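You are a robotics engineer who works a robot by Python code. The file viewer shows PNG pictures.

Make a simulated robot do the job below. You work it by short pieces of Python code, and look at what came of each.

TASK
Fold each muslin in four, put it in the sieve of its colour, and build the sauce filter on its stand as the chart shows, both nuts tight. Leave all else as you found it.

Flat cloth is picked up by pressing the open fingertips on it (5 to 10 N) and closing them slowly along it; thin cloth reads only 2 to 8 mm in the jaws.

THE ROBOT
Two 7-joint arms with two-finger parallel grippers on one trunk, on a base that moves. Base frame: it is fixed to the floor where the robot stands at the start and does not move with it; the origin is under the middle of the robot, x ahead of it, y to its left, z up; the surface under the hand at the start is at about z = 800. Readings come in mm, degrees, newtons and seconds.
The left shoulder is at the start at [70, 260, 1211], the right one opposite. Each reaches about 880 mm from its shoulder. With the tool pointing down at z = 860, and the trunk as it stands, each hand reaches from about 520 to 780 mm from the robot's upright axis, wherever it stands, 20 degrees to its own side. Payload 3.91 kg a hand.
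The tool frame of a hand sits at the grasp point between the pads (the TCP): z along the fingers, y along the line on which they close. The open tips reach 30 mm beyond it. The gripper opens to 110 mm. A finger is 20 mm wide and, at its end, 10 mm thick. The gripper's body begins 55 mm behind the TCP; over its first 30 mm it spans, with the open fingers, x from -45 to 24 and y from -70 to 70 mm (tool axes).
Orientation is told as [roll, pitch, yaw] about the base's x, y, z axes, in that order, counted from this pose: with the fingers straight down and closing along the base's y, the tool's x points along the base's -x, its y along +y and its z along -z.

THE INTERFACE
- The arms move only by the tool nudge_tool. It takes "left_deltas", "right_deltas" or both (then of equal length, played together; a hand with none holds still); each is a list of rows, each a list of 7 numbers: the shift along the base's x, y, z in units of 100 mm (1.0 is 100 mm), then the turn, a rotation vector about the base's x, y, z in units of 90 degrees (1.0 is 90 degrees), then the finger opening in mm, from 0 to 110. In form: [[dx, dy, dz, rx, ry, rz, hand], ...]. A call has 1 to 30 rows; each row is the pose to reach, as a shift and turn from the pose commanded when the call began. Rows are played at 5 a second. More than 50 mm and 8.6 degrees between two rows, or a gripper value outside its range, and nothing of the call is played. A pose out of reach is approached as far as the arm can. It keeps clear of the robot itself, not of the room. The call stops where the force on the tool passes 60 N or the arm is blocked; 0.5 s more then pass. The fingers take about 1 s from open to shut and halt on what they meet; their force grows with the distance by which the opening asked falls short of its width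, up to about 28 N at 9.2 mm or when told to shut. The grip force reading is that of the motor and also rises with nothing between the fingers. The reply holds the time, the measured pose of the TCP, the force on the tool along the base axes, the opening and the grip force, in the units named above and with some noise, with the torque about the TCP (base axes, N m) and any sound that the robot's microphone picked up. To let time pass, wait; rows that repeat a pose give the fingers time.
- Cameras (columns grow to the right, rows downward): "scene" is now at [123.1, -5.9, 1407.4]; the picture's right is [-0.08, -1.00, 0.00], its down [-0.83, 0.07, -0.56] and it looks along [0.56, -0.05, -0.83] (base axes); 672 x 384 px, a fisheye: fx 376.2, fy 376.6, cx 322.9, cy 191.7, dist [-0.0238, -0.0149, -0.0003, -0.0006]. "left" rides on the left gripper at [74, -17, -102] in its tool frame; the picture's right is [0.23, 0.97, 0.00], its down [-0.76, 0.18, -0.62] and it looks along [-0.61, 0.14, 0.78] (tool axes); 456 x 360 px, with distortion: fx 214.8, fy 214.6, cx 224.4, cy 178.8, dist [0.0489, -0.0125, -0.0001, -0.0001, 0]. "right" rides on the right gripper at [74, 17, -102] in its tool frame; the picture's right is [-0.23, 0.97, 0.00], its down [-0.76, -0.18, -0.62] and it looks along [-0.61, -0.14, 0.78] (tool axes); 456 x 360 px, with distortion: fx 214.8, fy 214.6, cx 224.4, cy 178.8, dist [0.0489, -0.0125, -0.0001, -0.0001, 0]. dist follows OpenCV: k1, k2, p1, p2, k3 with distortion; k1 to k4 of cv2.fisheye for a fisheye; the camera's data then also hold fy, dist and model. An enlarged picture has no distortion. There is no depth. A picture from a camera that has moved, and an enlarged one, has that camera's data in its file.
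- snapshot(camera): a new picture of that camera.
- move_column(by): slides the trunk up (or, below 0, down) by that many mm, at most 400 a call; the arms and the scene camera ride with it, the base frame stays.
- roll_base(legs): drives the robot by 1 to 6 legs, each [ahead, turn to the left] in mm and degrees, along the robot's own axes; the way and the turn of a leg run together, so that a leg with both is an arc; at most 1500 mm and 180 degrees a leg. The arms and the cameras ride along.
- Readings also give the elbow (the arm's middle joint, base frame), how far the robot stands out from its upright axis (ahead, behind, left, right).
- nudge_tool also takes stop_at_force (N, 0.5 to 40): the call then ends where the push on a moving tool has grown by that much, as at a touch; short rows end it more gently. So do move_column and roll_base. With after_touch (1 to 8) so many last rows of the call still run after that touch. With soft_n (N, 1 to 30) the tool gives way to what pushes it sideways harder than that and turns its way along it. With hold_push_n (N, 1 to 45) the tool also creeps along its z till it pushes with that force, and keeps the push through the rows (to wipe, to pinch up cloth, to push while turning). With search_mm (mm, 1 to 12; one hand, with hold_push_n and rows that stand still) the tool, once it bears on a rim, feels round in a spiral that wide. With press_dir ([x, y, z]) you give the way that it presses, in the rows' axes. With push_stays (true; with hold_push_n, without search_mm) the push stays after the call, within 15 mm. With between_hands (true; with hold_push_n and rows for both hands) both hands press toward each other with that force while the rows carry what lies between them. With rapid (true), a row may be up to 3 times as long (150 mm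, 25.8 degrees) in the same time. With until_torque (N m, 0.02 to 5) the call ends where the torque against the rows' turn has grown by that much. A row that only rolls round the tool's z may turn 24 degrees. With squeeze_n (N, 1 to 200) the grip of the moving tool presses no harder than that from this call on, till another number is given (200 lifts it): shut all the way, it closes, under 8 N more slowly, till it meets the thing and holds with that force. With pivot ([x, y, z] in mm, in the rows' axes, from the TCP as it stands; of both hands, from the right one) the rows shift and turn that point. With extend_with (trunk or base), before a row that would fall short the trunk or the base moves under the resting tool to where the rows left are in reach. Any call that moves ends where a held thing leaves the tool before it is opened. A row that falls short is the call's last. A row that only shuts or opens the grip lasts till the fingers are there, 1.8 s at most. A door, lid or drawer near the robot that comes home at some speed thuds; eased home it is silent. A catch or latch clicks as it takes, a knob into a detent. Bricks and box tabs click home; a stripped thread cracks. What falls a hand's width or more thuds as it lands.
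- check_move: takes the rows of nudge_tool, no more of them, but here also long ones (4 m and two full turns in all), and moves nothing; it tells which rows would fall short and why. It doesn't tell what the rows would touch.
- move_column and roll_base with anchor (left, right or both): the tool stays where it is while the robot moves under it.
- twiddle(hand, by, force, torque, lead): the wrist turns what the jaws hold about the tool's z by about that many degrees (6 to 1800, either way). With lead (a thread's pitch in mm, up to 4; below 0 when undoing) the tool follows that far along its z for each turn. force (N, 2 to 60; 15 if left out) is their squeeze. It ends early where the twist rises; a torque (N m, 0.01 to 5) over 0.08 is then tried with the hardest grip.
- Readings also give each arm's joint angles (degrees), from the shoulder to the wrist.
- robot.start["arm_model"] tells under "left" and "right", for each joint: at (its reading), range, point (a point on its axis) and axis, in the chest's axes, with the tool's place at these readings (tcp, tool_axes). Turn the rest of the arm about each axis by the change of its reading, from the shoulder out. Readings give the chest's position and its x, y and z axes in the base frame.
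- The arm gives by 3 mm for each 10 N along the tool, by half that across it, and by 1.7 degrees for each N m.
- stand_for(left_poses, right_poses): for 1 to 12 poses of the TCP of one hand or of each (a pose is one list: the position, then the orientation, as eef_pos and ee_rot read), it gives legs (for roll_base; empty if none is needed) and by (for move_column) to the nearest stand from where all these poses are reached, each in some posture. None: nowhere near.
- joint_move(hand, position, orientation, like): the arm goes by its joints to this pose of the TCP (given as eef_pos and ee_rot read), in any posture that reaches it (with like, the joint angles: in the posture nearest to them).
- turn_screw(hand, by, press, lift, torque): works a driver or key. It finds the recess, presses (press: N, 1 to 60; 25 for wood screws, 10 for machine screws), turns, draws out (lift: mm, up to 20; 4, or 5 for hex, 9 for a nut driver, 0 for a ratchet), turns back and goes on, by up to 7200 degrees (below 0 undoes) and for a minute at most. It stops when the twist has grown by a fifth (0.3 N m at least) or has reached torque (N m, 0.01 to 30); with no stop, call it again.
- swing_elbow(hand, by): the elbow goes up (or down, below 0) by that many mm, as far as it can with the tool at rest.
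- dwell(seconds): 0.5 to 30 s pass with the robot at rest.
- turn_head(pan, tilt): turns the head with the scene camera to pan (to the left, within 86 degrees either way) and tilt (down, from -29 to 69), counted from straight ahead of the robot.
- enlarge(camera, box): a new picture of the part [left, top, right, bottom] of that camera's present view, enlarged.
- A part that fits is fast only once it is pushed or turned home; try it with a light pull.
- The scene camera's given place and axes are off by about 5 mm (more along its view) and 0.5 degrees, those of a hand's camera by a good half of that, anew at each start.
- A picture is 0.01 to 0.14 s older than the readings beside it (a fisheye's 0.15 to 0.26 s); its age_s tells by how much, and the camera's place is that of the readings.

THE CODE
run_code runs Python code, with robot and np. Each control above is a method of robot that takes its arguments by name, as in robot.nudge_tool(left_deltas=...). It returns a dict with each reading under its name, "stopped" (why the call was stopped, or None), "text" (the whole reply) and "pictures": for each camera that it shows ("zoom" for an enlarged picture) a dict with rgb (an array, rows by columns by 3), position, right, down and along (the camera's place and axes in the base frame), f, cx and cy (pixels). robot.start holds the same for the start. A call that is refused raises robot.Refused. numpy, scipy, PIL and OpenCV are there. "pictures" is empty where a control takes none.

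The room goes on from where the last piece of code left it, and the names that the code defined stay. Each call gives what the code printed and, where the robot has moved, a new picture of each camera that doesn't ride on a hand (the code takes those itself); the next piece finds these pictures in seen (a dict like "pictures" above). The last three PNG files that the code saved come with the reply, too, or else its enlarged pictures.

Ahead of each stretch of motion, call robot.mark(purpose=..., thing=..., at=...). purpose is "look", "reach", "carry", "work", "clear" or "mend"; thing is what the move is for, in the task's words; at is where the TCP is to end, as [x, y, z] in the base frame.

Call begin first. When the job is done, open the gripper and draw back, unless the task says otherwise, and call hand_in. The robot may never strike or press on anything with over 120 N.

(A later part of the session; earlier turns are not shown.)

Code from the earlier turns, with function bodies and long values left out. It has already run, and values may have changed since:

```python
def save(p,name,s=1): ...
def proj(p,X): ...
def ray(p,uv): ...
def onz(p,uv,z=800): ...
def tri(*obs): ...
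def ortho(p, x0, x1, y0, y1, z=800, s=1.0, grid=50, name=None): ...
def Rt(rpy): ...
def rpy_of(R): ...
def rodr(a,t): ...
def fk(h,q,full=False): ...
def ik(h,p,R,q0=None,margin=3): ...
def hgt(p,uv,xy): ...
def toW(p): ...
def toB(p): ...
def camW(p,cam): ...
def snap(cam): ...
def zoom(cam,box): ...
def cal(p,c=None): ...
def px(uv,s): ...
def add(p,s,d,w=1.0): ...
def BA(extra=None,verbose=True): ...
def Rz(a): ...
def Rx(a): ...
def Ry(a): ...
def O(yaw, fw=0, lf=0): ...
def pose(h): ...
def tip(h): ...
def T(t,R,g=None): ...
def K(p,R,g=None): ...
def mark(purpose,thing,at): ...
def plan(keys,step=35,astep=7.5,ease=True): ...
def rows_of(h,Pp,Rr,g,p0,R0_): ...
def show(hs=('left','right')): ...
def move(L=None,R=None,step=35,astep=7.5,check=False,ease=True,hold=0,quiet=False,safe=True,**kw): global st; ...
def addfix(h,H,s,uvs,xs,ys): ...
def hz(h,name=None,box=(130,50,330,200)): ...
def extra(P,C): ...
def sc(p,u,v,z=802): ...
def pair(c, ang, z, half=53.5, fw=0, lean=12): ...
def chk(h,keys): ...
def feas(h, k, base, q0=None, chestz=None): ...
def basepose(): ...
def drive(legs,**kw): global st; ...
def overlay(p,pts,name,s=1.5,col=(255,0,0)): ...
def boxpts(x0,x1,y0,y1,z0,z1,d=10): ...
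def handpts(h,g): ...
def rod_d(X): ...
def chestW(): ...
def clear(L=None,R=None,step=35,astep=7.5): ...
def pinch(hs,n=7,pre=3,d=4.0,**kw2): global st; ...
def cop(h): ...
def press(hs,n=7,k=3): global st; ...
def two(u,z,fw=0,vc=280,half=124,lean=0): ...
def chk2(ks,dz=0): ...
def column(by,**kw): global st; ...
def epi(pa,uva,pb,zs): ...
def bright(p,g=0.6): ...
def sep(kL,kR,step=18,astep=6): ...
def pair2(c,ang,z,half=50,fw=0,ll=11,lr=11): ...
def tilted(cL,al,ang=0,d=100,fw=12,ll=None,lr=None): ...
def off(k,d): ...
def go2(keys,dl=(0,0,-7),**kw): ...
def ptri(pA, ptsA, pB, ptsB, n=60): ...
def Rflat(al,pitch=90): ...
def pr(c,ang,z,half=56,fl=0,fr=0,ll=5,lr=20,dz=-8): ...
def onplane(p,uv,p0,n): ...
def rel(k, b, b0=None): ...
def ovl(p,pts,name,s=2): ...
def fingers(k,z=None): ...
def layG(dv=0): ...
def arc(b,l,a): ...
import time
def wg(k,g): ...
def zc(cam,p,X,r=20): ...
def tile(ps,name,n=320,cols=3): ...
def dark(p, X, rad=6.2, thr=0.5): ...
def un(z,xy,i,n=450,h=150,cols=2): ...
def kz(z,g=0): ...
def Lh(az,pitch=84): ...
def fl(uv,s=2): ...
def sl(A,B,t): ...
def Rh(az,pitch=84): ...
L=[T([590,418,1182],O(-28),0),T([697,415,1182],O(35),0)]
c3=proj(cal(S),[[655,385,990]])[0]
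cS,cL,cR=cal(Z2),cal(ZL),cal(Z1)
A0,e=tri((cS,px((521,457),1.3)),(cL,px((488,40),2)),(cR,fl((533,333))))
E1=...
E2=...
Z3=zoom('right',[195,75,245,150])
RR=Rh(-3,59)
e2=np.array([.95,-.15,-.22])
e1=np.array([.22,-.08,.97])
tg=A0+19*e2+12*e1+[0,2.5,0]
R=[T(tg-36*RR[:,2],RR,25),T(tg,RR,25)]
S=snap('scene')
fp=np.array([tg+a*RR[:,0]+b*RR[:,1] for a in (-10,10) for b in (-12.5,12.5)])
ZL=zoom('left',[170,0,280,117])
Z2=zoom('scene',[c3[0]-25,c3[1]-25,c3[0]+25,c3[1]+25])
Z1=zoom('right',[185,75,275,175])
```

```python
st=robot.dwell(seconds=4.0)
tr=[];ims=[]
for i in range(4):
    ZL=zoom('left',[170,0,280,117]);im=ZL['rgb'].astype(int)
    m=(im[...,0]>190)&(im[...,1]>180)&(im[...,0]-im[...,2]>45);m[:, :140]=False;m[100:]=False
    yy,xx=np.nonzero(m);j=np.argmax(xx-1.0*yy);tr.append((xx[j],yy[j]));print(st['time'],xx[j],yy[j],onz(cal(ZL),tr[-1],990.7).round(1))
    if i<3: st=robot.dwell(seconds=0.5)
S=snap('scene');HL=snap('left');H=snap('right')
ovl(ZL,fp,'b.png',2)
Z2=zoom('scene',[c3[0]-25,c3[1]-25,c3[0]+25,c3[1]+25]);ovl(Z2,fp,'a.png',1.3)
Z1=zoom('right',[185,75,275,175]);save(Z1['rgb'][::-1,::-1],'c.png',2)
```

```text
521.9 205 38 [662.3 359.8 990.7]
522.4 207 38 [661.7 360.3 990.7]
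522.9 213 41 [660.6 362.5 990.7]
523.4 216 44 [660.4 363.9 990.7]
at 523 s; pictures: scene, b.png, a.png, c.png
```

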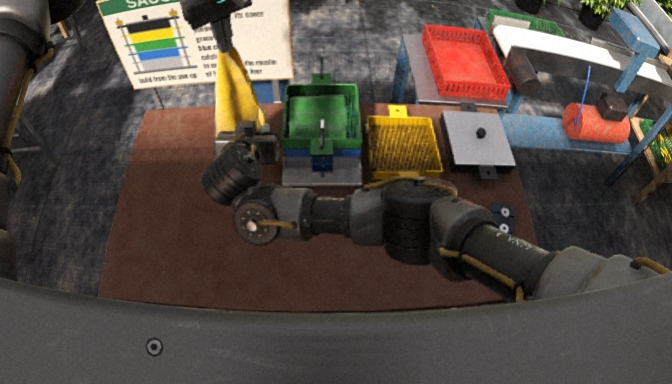

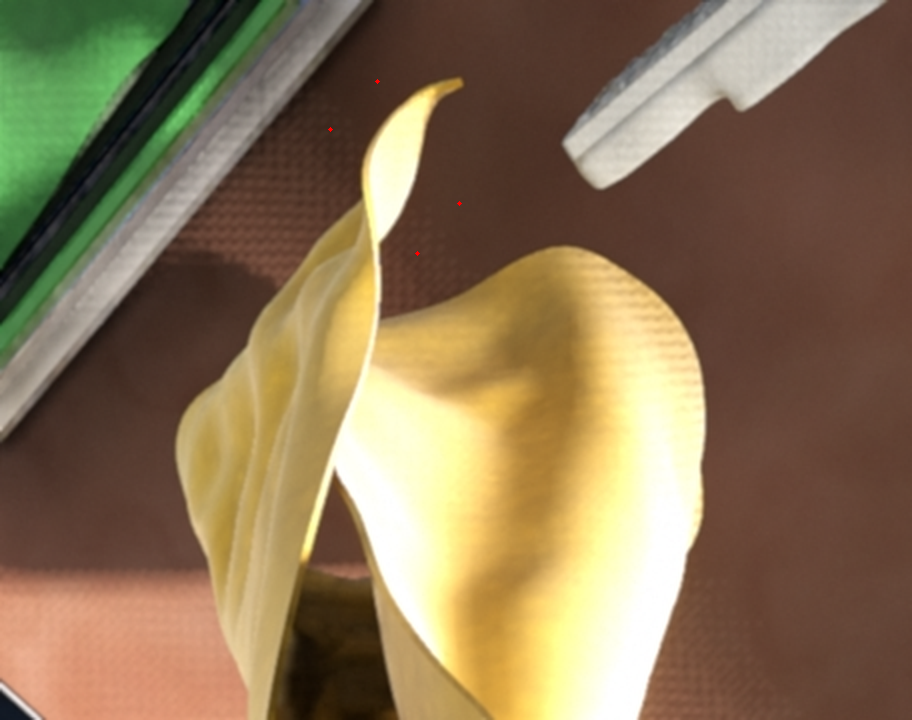

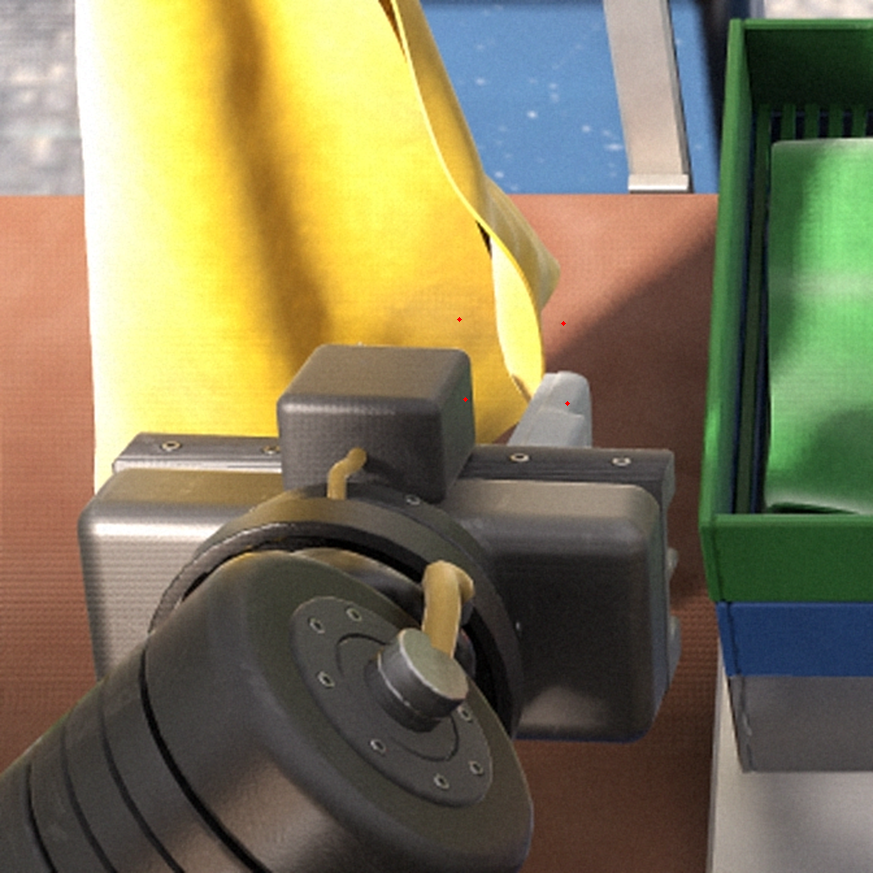

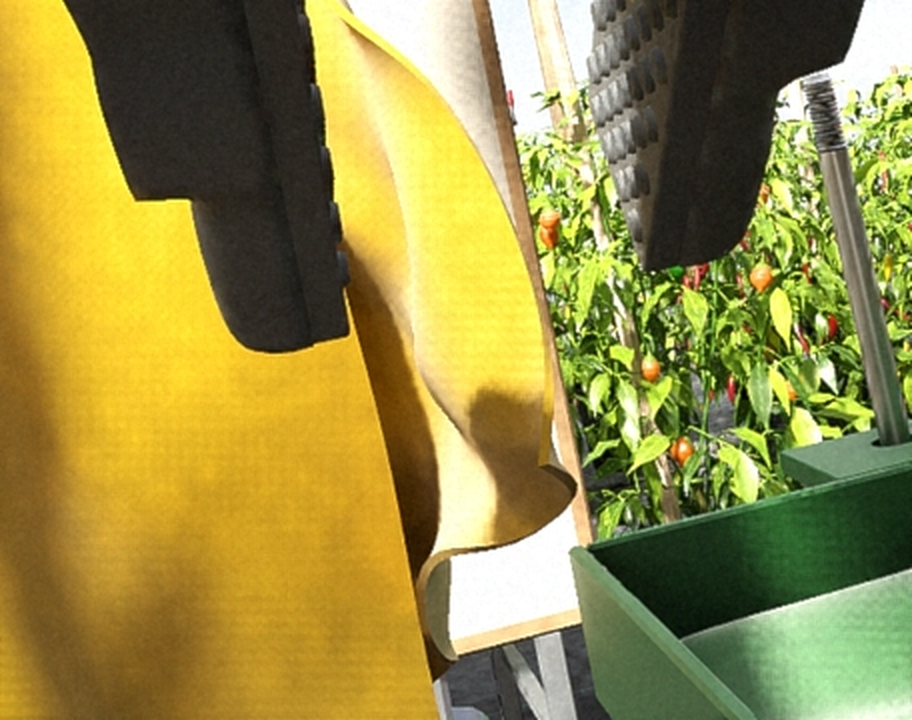

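```python
A1,e=tri((cal(ZL),px((461,82),2)),(cal(Z1),fl((543,464))));print(A1,e)
A1=(A1+[661.5,360.5,991])/2
tg=A1+19*e2+12*e1+[0,3,0];print(tg)
move(R=[T(tg-26*RR[:,2],RR,26),T(tg,RR,25)],step=13,quiet=True)
move(R=[T(tg,RR,0)],ease=False,hold=1)
time.sleep(0.5)
ZL=zoom('left',[170,0,280,117]);save(ZL,'b.png',2)
Z1=zoom('right',[185,75,275,175]);save(Z1['rgb'][::-1,::-1],'c.png',2)
```

```text
[655.6 366.4 991. ] [0.4, 0.4]
[679.24 362.64 998.46]
right tcp [ 653.1  364.3 1014.6] tip [678.8 362.8 999.1] rpy [  0.1 -58.8  -3.4] F [0.2 1.2 1.6] T [-0.08  0.2  -0.15] open 1.9 gf 28.1 q [44, -16, -87, 55, 45, -66, 47]
t 525.6 stopped: None ["right joints allow a turn about the tool's z of: [0.0, -330.0]"] chest [  41.  245. 1412.]
at 526 s; pictures: scene, b.png, c.png
```

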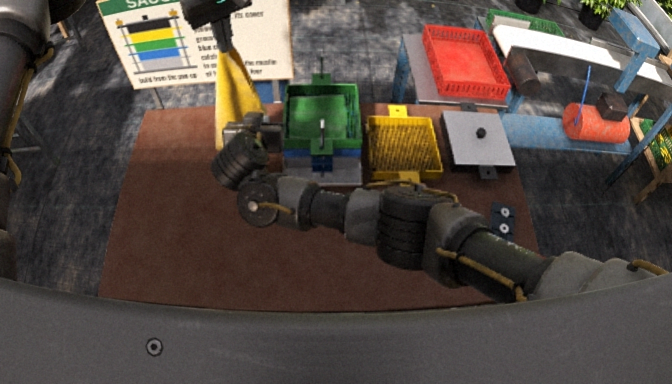

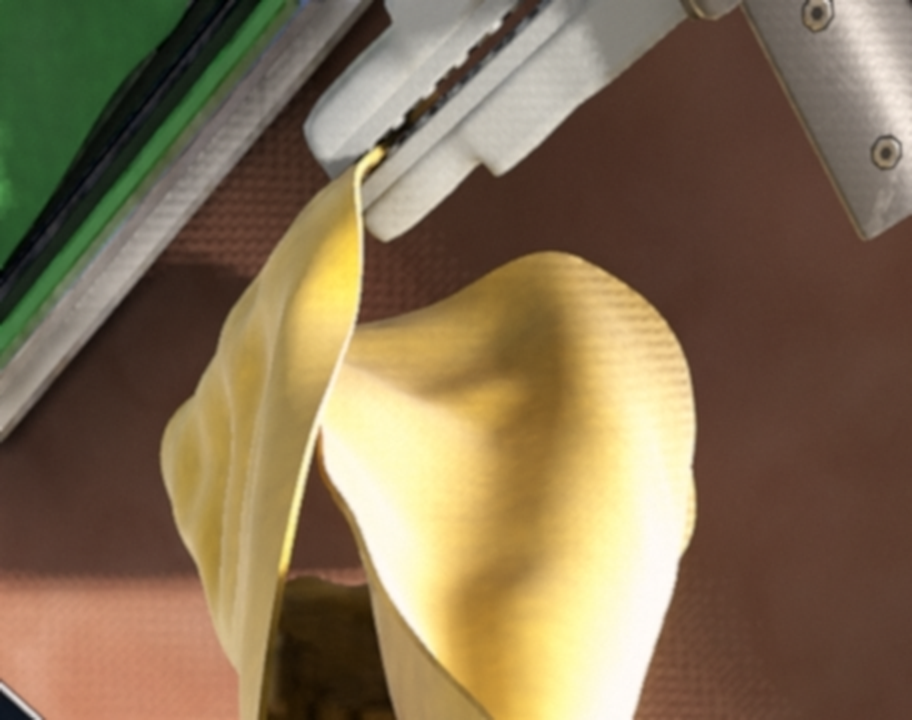

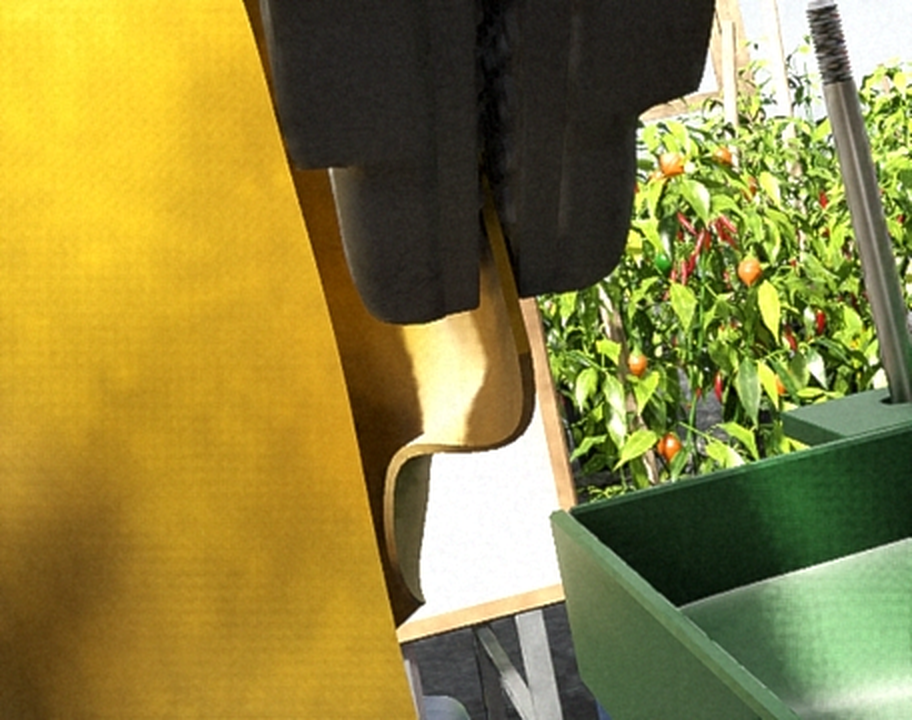

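```python
L=[T([605,425,1182],O(3),0),T([485,420,1150],O(-45),0),T([392,410,1095],O(-90),0)]
R=[T([555,345,1020],Rh(14,50),0),T([450,255,1055],Rh(52,28),0),T([392,166,1095],O(90,0,6),0)]
sep(L,R,25,7);clear(L=L,R=R)
if move(L=L,R=R,check=True,step=25,astep=7):
    mark('work','yellow muslin',R[-1][0])
    move(L=L,R=R,step=25,astep=7)
    time.sleep(1.5)
    S=snap('scene');H=snap('right');HL=snap('left')
    Z=zoom('scene',[190,150,410,345]);save(Z,'a.png',1.4);Z1=zoom('right',[130,0,330,160]);save(Z1,'c.png',2);ZL=zoom('left',[130,0,330,160]);save(ZL,'b.png',2)
```

```text
[190, 189, 189, 189, 188, 187, 186, 185, 184, 185, 187, 190, 194, 199, 205, 212, 219, 228, 238, 244]
left rod-hand 225 (row 0) rod-arm 404 (row 0) zmin 1095 ikerr 0.0 [ 100.   22. -109.  139.  -73.   -6.  115.]
right rod-hand 80 (row 0) rod-arm 177 (row 0) zmin 977 ikerr 120.3 [ -10.  -21.  -10.  134.  -26. -113.  -63.]
20 rows: every row is in reach
left tcp [ 391.7  409.7 1125.6] tip [ 391.9  409.6 1095.6] rpy [  0.2  -0.2 -90. ] F [ 0.4 -0.6 -0.2] T [-0.13  0.05  0.03] open 1.9 gf 27.9 q [105, 20, -117, 139, -65, -7, 115]
right tcp [ 392.2  162.5 1125.3] tip [ 392.   165.7 1095.5] rpy [ 0.4 -6.1 90.1] F [0.3 1.2 0.6] T [ 0.06  0.04 -0.03] open 1.9 gf 28.3 q [98, 13, -106, 132, -69, -6, 117]
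t 533.1 stopped: None ["left joints allow a turn about the tool's z of: [280.0, -50.0]", "right joints allow a turn about the tool's z of: [50.0, -290.0]"] chest [  41.  245. 1414.]
at 536 s; pictures: scene, a.png, c.png, b.png
```

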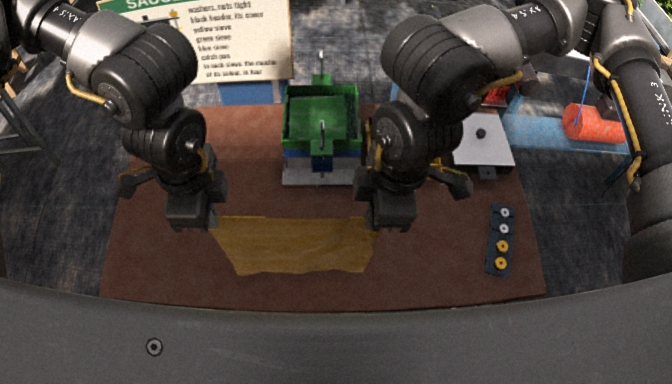

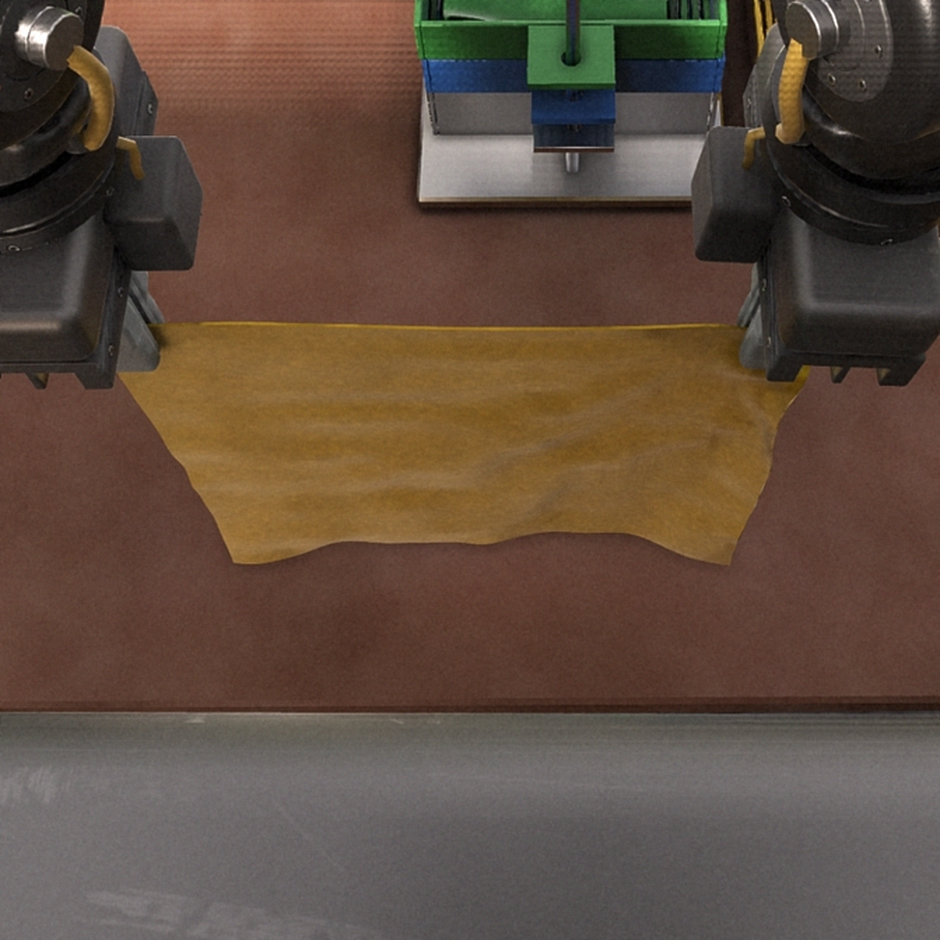

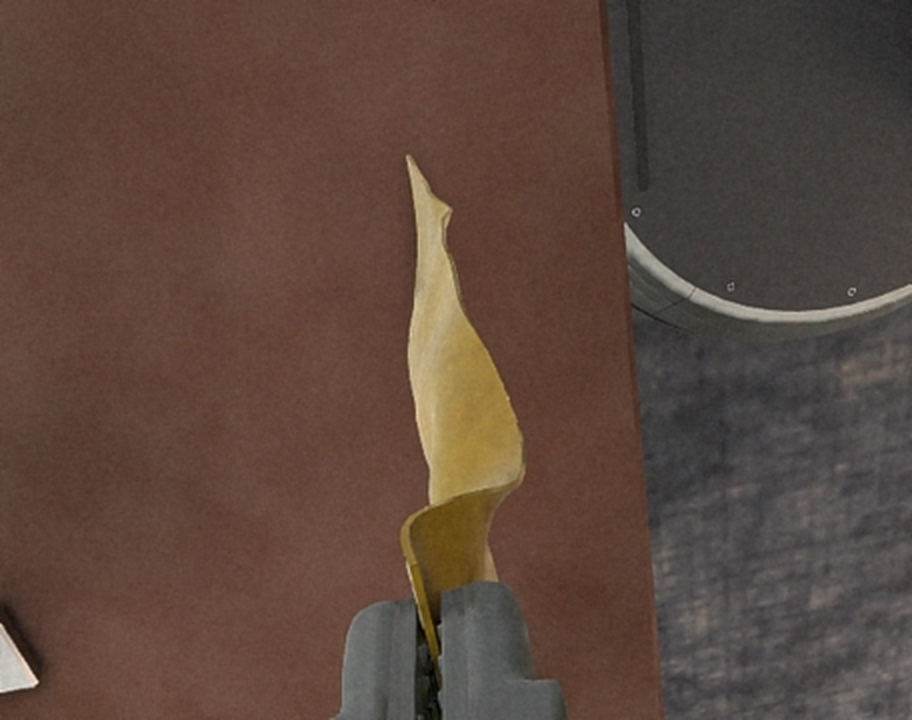

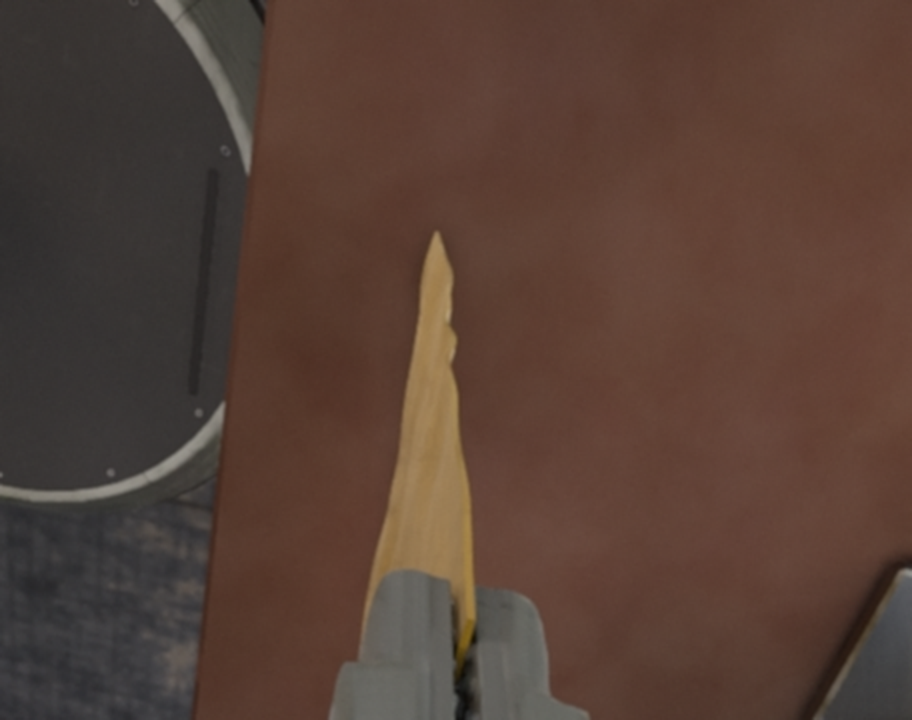

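```python
cZ=cal(Z)
print('BL',tri((cZ,px((234,563),1.4)),(cal(ZL),px((437,232),2))))
print('BR',tri((cZ,px((730,565),1.4)),(cal(Z1),px((408,155),2))))
for uv in [(165,323),(450,326),(740,324),(118,374),(810,368),(800,395)]: print(uv,onplane(cZ,px(uv,1.4),[392,0,0],[1,0,0]).round(1))
```

```text
BL (array([387.4, 422.5, 834.9]), [0.9, 0.9])
BR (array([389.8, 155.4, 821.7]), [3.0, 3.0])
(165, 323) [ 392.   392.6 1116.4]
(450, 326) [ 392.   286.2 1112.1]
(740, 324) [ 392.   176.6 1112.1]
(118, 374) [ 392.   422.6 1070.5]
(810, 368) [ 392.   144.4 1071.6]
(800, 395) [ 392.   144.8 1044.5]
at 536 s; pictures: none, as the robot has not moved
```

```python
def tw(u,z,fw=0,du=0,lr=20): return T([u,410,z],O(-90,fw,0),0),T([u+du,169,z],O(90,fw,lr),0)
ks=[tw(345,1085,-12,lr=12),tw(304,1052,-22),tw(304,1024,-20),tw(343,1008,-12),tw(400,974,-5),tw(452,933),tw(484,910),tw(518,883),tw(532,862)]
L=[k[0] for k in ks];R=[k[1] for k in ks]
sep(L,R)
if move(L=L,R=R,check=True,step=18,astep=6):
    mark('work','yellow muslin',R[-1][0])
    move(L=L,R=R,step=18,astep=6)
    column(-100,anchor='both')
    time.sleep(0.6);show()
    S=snap('scene');H=snap('right');HL=snap('left')
    Z=zoom('scene',[195,150,405,335]);save(Z,'a.png',1.4);save(H,'c.png',2);save(HL,'b.png',2)
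```

```text
[243, 242, 241, 241, 241, 241, 241, 241, 241, 241, 241, 241, 241, 241, 241, 241, 241, 241, 241, 241, 241, 241, 241]
23 rows: every row is in reach
left tcp [531.6 409.7 891.9] tip [531.6 409.9 861.9] rpy [ -0.1   0.3 -90.1] F [-0.   0.4 -0.3] T [-0.14  0.04 -0.01] open 1.9 gf 27.5 q [76, 16, -124, 83, -52, -9, 69]
right tcp [532.2 159.2 889.5] tip [532.2 169.3 861.3] rpy [ -0.2 -19.8  90.3] F [-0.2  1.2  0.4] T [-0.07  0.03 -0.01] open 1.9 gf 28.3 q [68, 18, -110, 80, -42, -6, 57]
t 540.6 stopped: None ["left joints allow a turn about the tool's z of: [250.0, -120.0]", "right joints allow a turn about the tool's z of: [150.0, -250.0]"] chest [  41.  245. 1413.]
chest [  41.  245. 1314.] None
left tcp [532.2 409.9 892.3] tip [532.1 410.1 862.3] rpy [ -0.1   0.3 -90.1] F [-0.1  0.2 -0.5] T [-0.14  0.03  0.  ] open 1.9 gf 28.3 q [87, 19, -120, 97, -60, -6, 77]
right tcp [531.8 159.2 890.4] tip [531.9 169.3 862.2] rpy [ -0.2 -19.8  90.3] F [-0.1  0.9  0.5] T [-0.05  0.02 -0.01] open 1.9 gf 28.9 q [78, 22, -107, 95, -50, -6, 68]
t 542.8 stopped: None [] chest [  41.  245. 1314.]
at 543 s; pictures: scene, a.png, c.png, b.png
```

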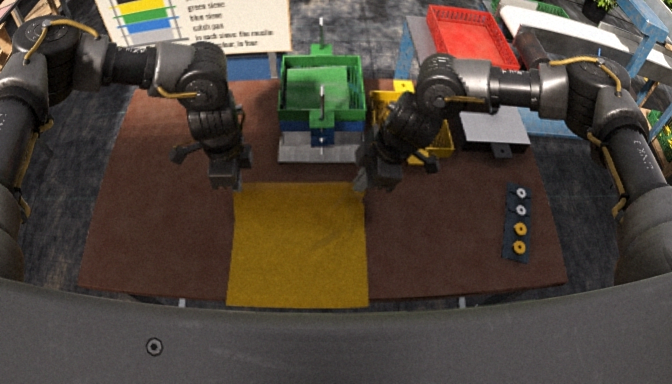

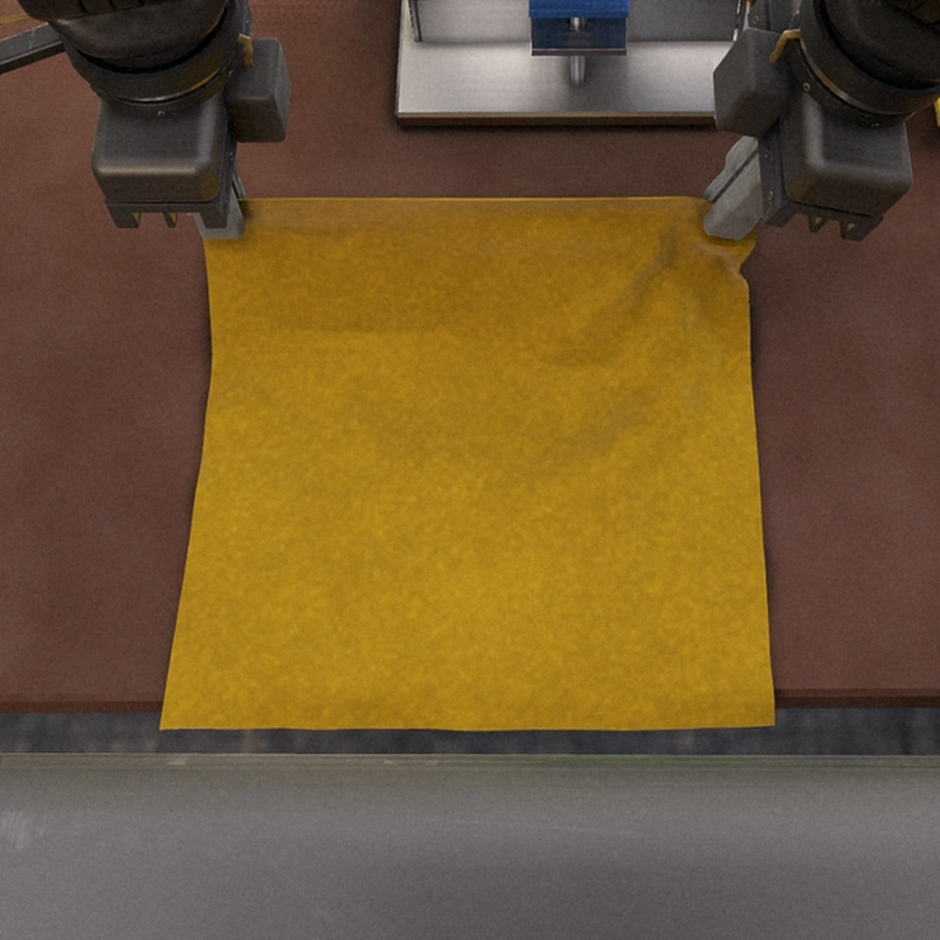

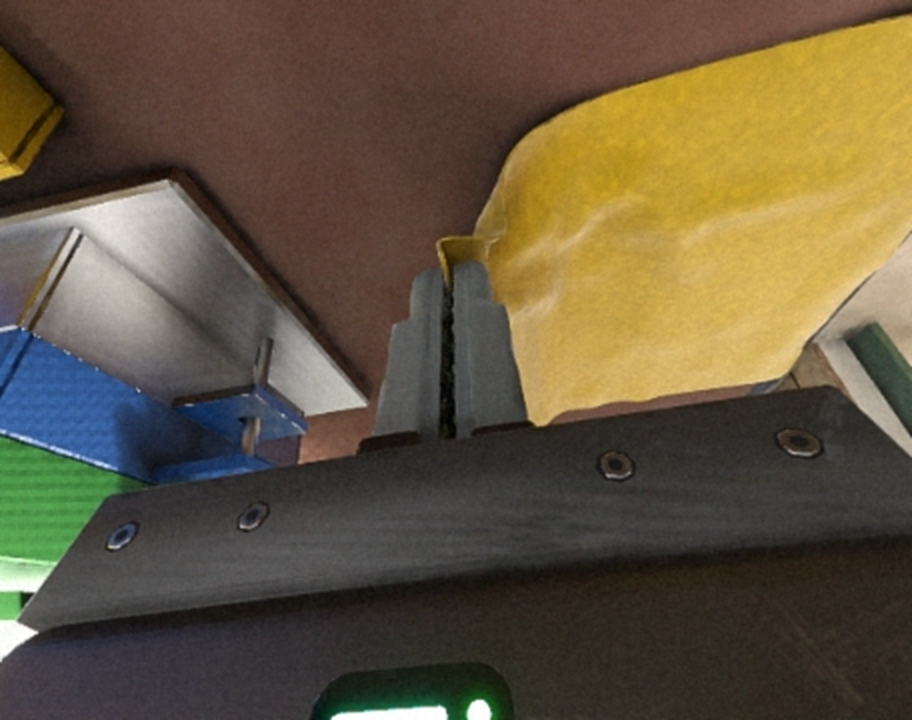

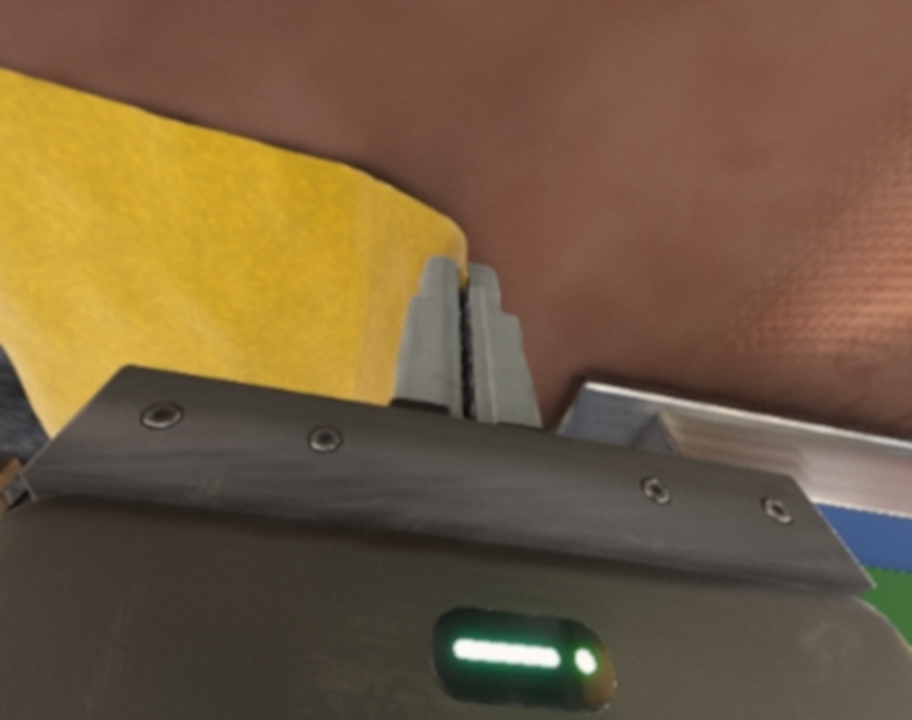

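```python
cZ=cal(Z)
for uv in [(160,730),(470,729),(775,724),(165,700),(773,689),(140,702),(800,689),(140,713),(800,708),(205,440),(752,400)]: print(uv,onz(cZ,px(uv,1.4),801).round(1),onz(cZ,px(uv,1.4),796).round(1))
H2=zoom('right',[380,0,456,170]);save(H2,'b.png',2)
print(cal(S)['position'])
```

```text
(160, 730) [305.5 426.5 801. ] [306.6 427.8 796. ]
(470, 729) [304.8 288.3 801. ] [305.9 288.6 796. ]
(775, 724) [305.9 152.1 801. ] [307.  151.4 796. ]
(165, 700) [318.6 425.9 801. ] [319.8 427.2 796. ]
(773, 689) [321.3 151.8 801. ] [322.6 151.2 796. ]
(140, 702) [317.8 437.  801. ] [319.  438.4 796. ]
(800, 689) [321.2 139.6 801. ] [322.5 138.9 796. ]
(140, 713) [313.  436.4 801. ] [314.1 437.8 796. ]
(800, 708) [312.8 140.3 801. ] [314.  139.6 796. ]
(205, 440) [444.2 422.2 801. ] [446.3 423.5 796. ]
(752, 400) [463.5 152.2 801. ] [465.8 151.6 796. ]
[ 150.03702428  241.34790588 1505.88224908]
at 543 s; pictures: b.png
```

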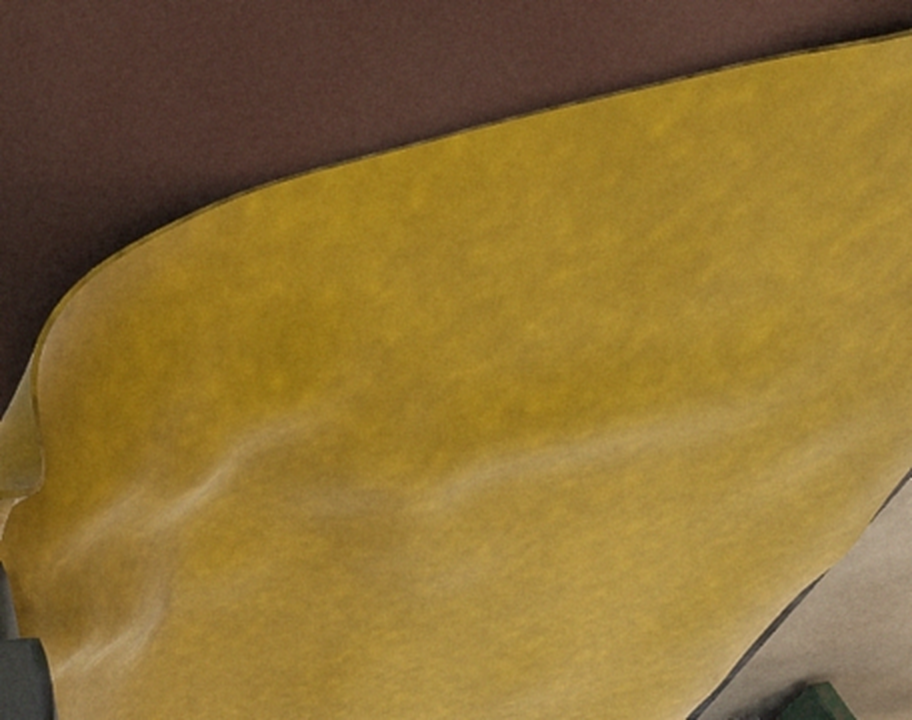

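```python
def tw2(u,z,fw,lr,vr=168): return T([u,411,z],O(-90,fw,0),0),T([u,vr,z+1],O(90,fw,lr),0)
ks=[tw2(502,890,0,20),tw2(447,908,2,20),tw2(390,890,5,18),tw2(360,850,10,14,167),tw2(350,810,14,10,166)]
L=[k[0] for k in ks];R=[k[1] for k in ks]
sep(L,R)
if move(L=L,R=R,check=True,step=18,astep=6):
    mark('work','yellow muslin',R[-1][0])
    move(L=L,R=R,step=18,astep=6)
    rows=[[0,0,0,0,0,0,0]]*3+[[float(x) for x in np.r_[toB(np.array([-d,0,0.]))/100,0,0,0,0]] for d in (2.5,5,7.5,10)]
    st=robot.nudge_tool(left_deltas=rows,right_deltas=rows,hold_push_n=4);show()
    time.sleep(0.4)
    S=snap('scene');H=snap('right');HL=snap('left')
    Z=zoom('scene',[195,150,405,335]);save(Z,'a.png',1.4);save(H,'c.png',2);save(HL,'b.png',2)
```

```text
[241, 243, 243, 243, 243, 243, 243, 243, 243, 243, 243, 244, 244, 244, 245, 245]
16 rows: every row is in reach
left tcp [342.1 410.9 838.8] tip [349.2 410.7 809.7] rpy [ 13.7  -0.4 -90. ] F [ 0.2 -0.9 -0.1] T [-0.16  0.04 -0.04] open 1.9 gf 27.9 q [74, 10, -133, 129, -71, -53, 123]
right tcp [342.5 160.7 839.6] tip [349.7 166.  811. ] rpy [-14.4  -9.8  92.6] F [-0.1  2.4  0.9] T [-0.05  0.06 -0.02] open 1.9 gf 27.8 q [68, 9, -122, 124, -67, -54, 110]
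t 546.8 stopped: None ["left joints allow a turn about the tool's z of: [290.0, -50.0]", "right joints allow a turn about the tool's z of: [60.0, -280.0]"] chest [  40.  245. 1311.]
left tcp [334.3 410.7 836.2] tip [341.9 410.7 807.2] rpy [ 14.6   0.  -90. ] F [1.6 0.  6.4] T [-0.11 -0.11 -0.03] open 1.9 gf 27.9 q [72, 7, -135, 130, -74, -54, 129]
right tcp [334.1 161.9 835. ] tip [341.3 167.2 806.4] rpy [-14.5  -9.8  92.7] F [0.8 1.  4.3] T [-0.06  0.03 -0.01] open 1.9 gf 27.5 q [67, 8, -122, 124, -68, -56, 112]
t 548.7 stopped: None ["left joints allow a turn about the tool's z of: [300.0, -40.0]", "right joints allow a turn about the tool's z of: [60.0, -290.0]"] chest [  40.  245. 1311.]
at 549 s; pictures: scene, a.png, c.png, b.png
```

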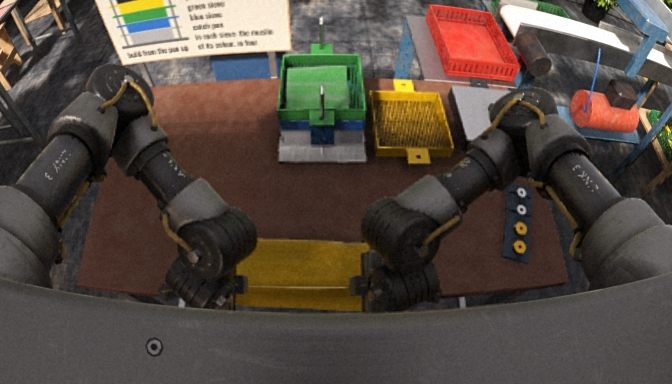

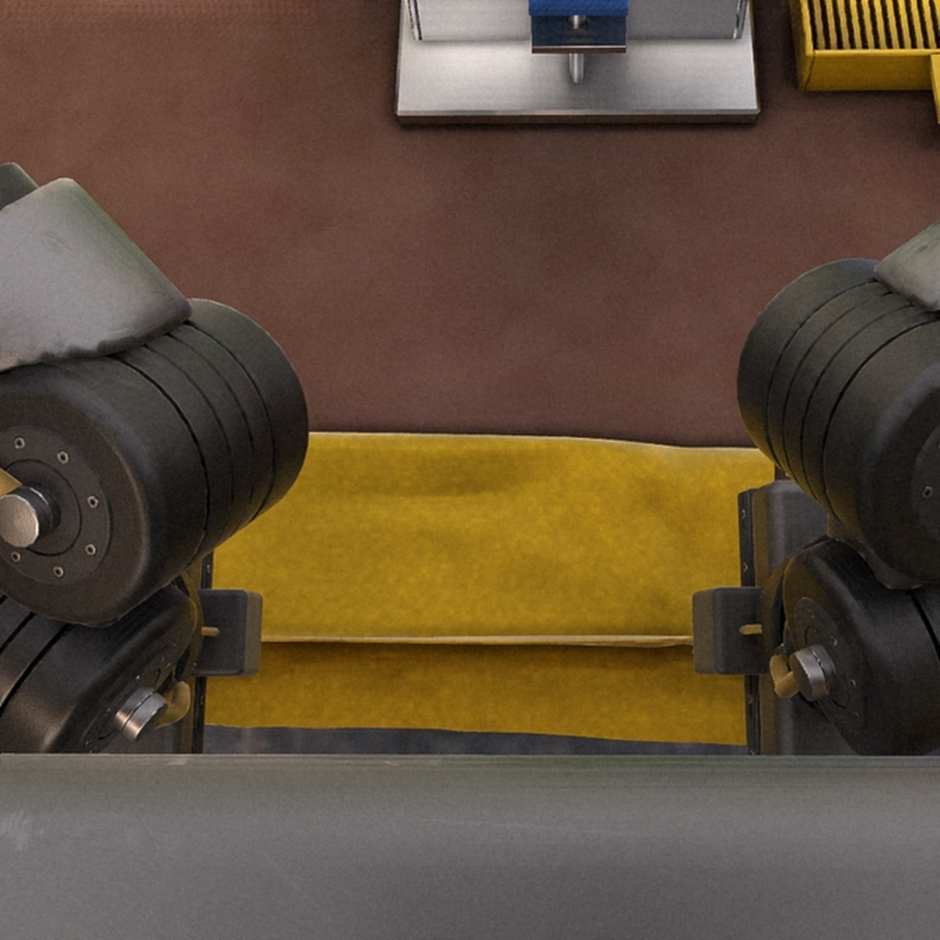

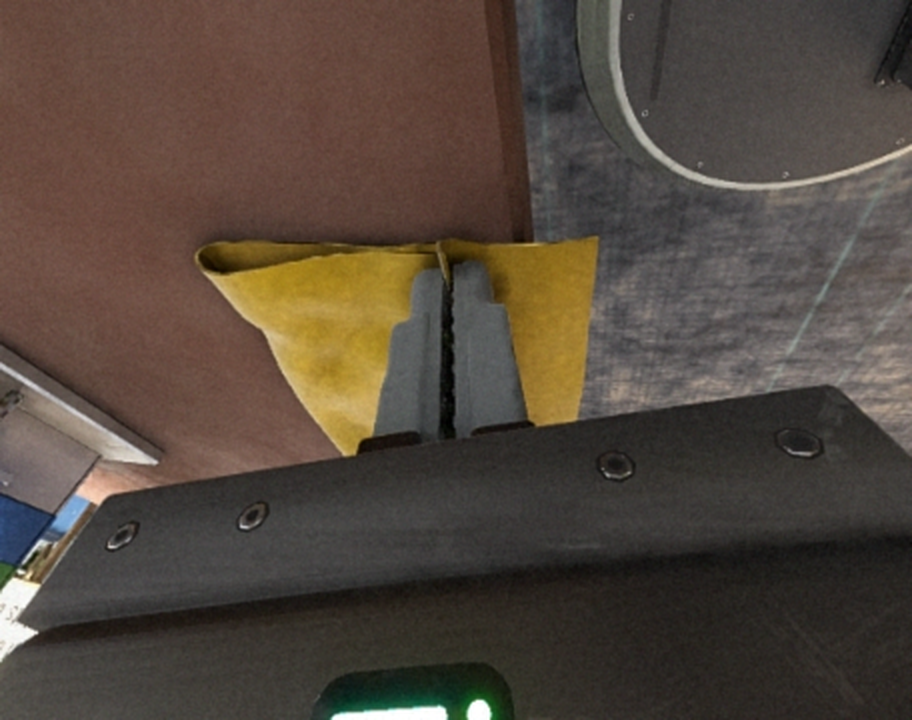

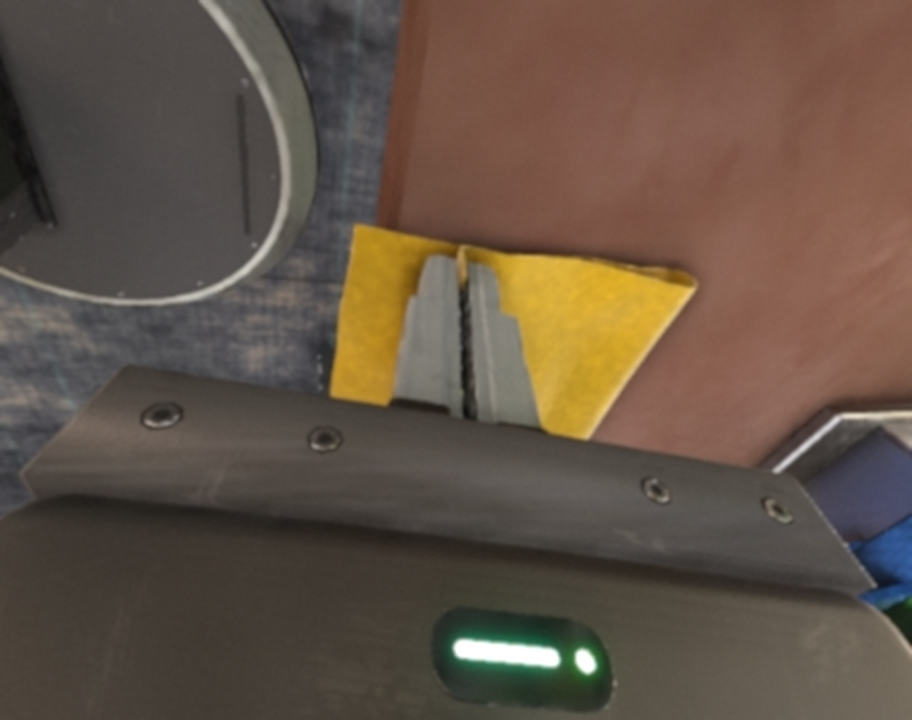

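```python
cH,cL=cal(H),cal(HL)
print('R corner',onz(cH,px((598,236),2),801).round(1),'face',onz(cH,px((533,238),2),795).round(1),'top edge',onz(cH,px((507,238),2),801).round(1),'fold',onz(cH,px((195,258),2),807).round(1))
print('L corner',onz(cL,px((355,224),2),801).round(1),'face',onz(cL,px((377,224),2),795).round(1),'top edge',onz(cL,px((399,226),2),801).round(1),'fold',onz(cL,px((697,283),2),805).round(1))
for uv in [(210,724),(470,731),(745,744),(310,432),(770,449)]: print(uv,onz(cal(Z),px(uv,1.4),802).round(1))
```

```text
R corner [296.5 153.8 801. ] face [315.7 157.  795. ] top edge [322.7 152.2 801. ] fold [436.1 148.2 807. ]
L corner [306.7 425.6 801. ] face [314.5 423.9 795. ] top edge [320.6 426.8 801. ] fold [449.7 418.8 805. ]
(210, 724) [306.9 403.5 802. ]
(470, 731) [303.  287.9 802. ]
(745, 744) [296.4 166.3 802. ]
(310, 432) [446.4 370.2 802. ]
(770, 449) [435.7 145.4 802. ]
at 549 s; pictures: none, as the robot has not moved
```

```python
kL=T([328,412,812],O(-90,14,0),0);kR=T([318,166,812],O(90,14,12),0)
move(L=[T([339,411,813],O(-90,14,0),0),kL],R=[T([337,167,813],O(90,14,11),0),kR],step=9,astep=5,quiet=True)
mark('clear','yellow muslin',off(kR,[-24,0,45])[0])
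L=[wg(off(kL,[-1,0,0]),14),wg(off(kL,[-9,0,1]),18),wg(off(kL,[-19,0,5]),18),wg(off(kL,[-22,0,24]),18),wg(off(kL,[-14,0,55]),20)]
R=[wg(off(kR,[-1,0,0]),14),wg(off(kR,[-9,0,1]),18),wg(off(kR,[-19,0,5]),18),wg(off(kR,[-22,0,24]),18),wg(off(kR,[-18,-6,50]),20)]
move(L=L[:1],R=R[:1],step=5,ease=False,hold=1,quiet=True)
move(L=L[1:],R=R[1:],step=10,astep=5)
time.sleep(0.6)
S=snap('scene');H=snap('right');HL=snap('left')
Z=zoom('scene',[195,150,405,335]);save(Z,'a.png',1.4);save(H,'c.png',2);save(HL,'b.png',2)
```

```text
left tcp [307.  411.9 895.4] tip [314.2 411.9 866.3] rpy [ 13.9   0.  -90. ] F [ 0.3  1.  -0.5] T [-0.13  0.02 -0.04] open 17.8 gf 0.0 q [82, -13, -146, 144, -76, -53, 162]
right tcp [292.5 153.3 890.7] tip [299.7 159.6 862.3] rpy [-14.6 -11.7  93. ] F [-0.2  0.5  0.5] T [-0.08  0.01 -0.03] open 17.8 gf 0.1 q [80, -14, -140, 140, -74, -59, 155]
t 553.4 stopped: None ["left joints allow a turn about the tool's z of: [330.0, -10.0]", "right joints allow a turn about the tool's z of: [20.0, -320.0]"] chest [  41.  246. 1313.]
at 553 s; pictures: scene, a.png, c.png, b.png
```

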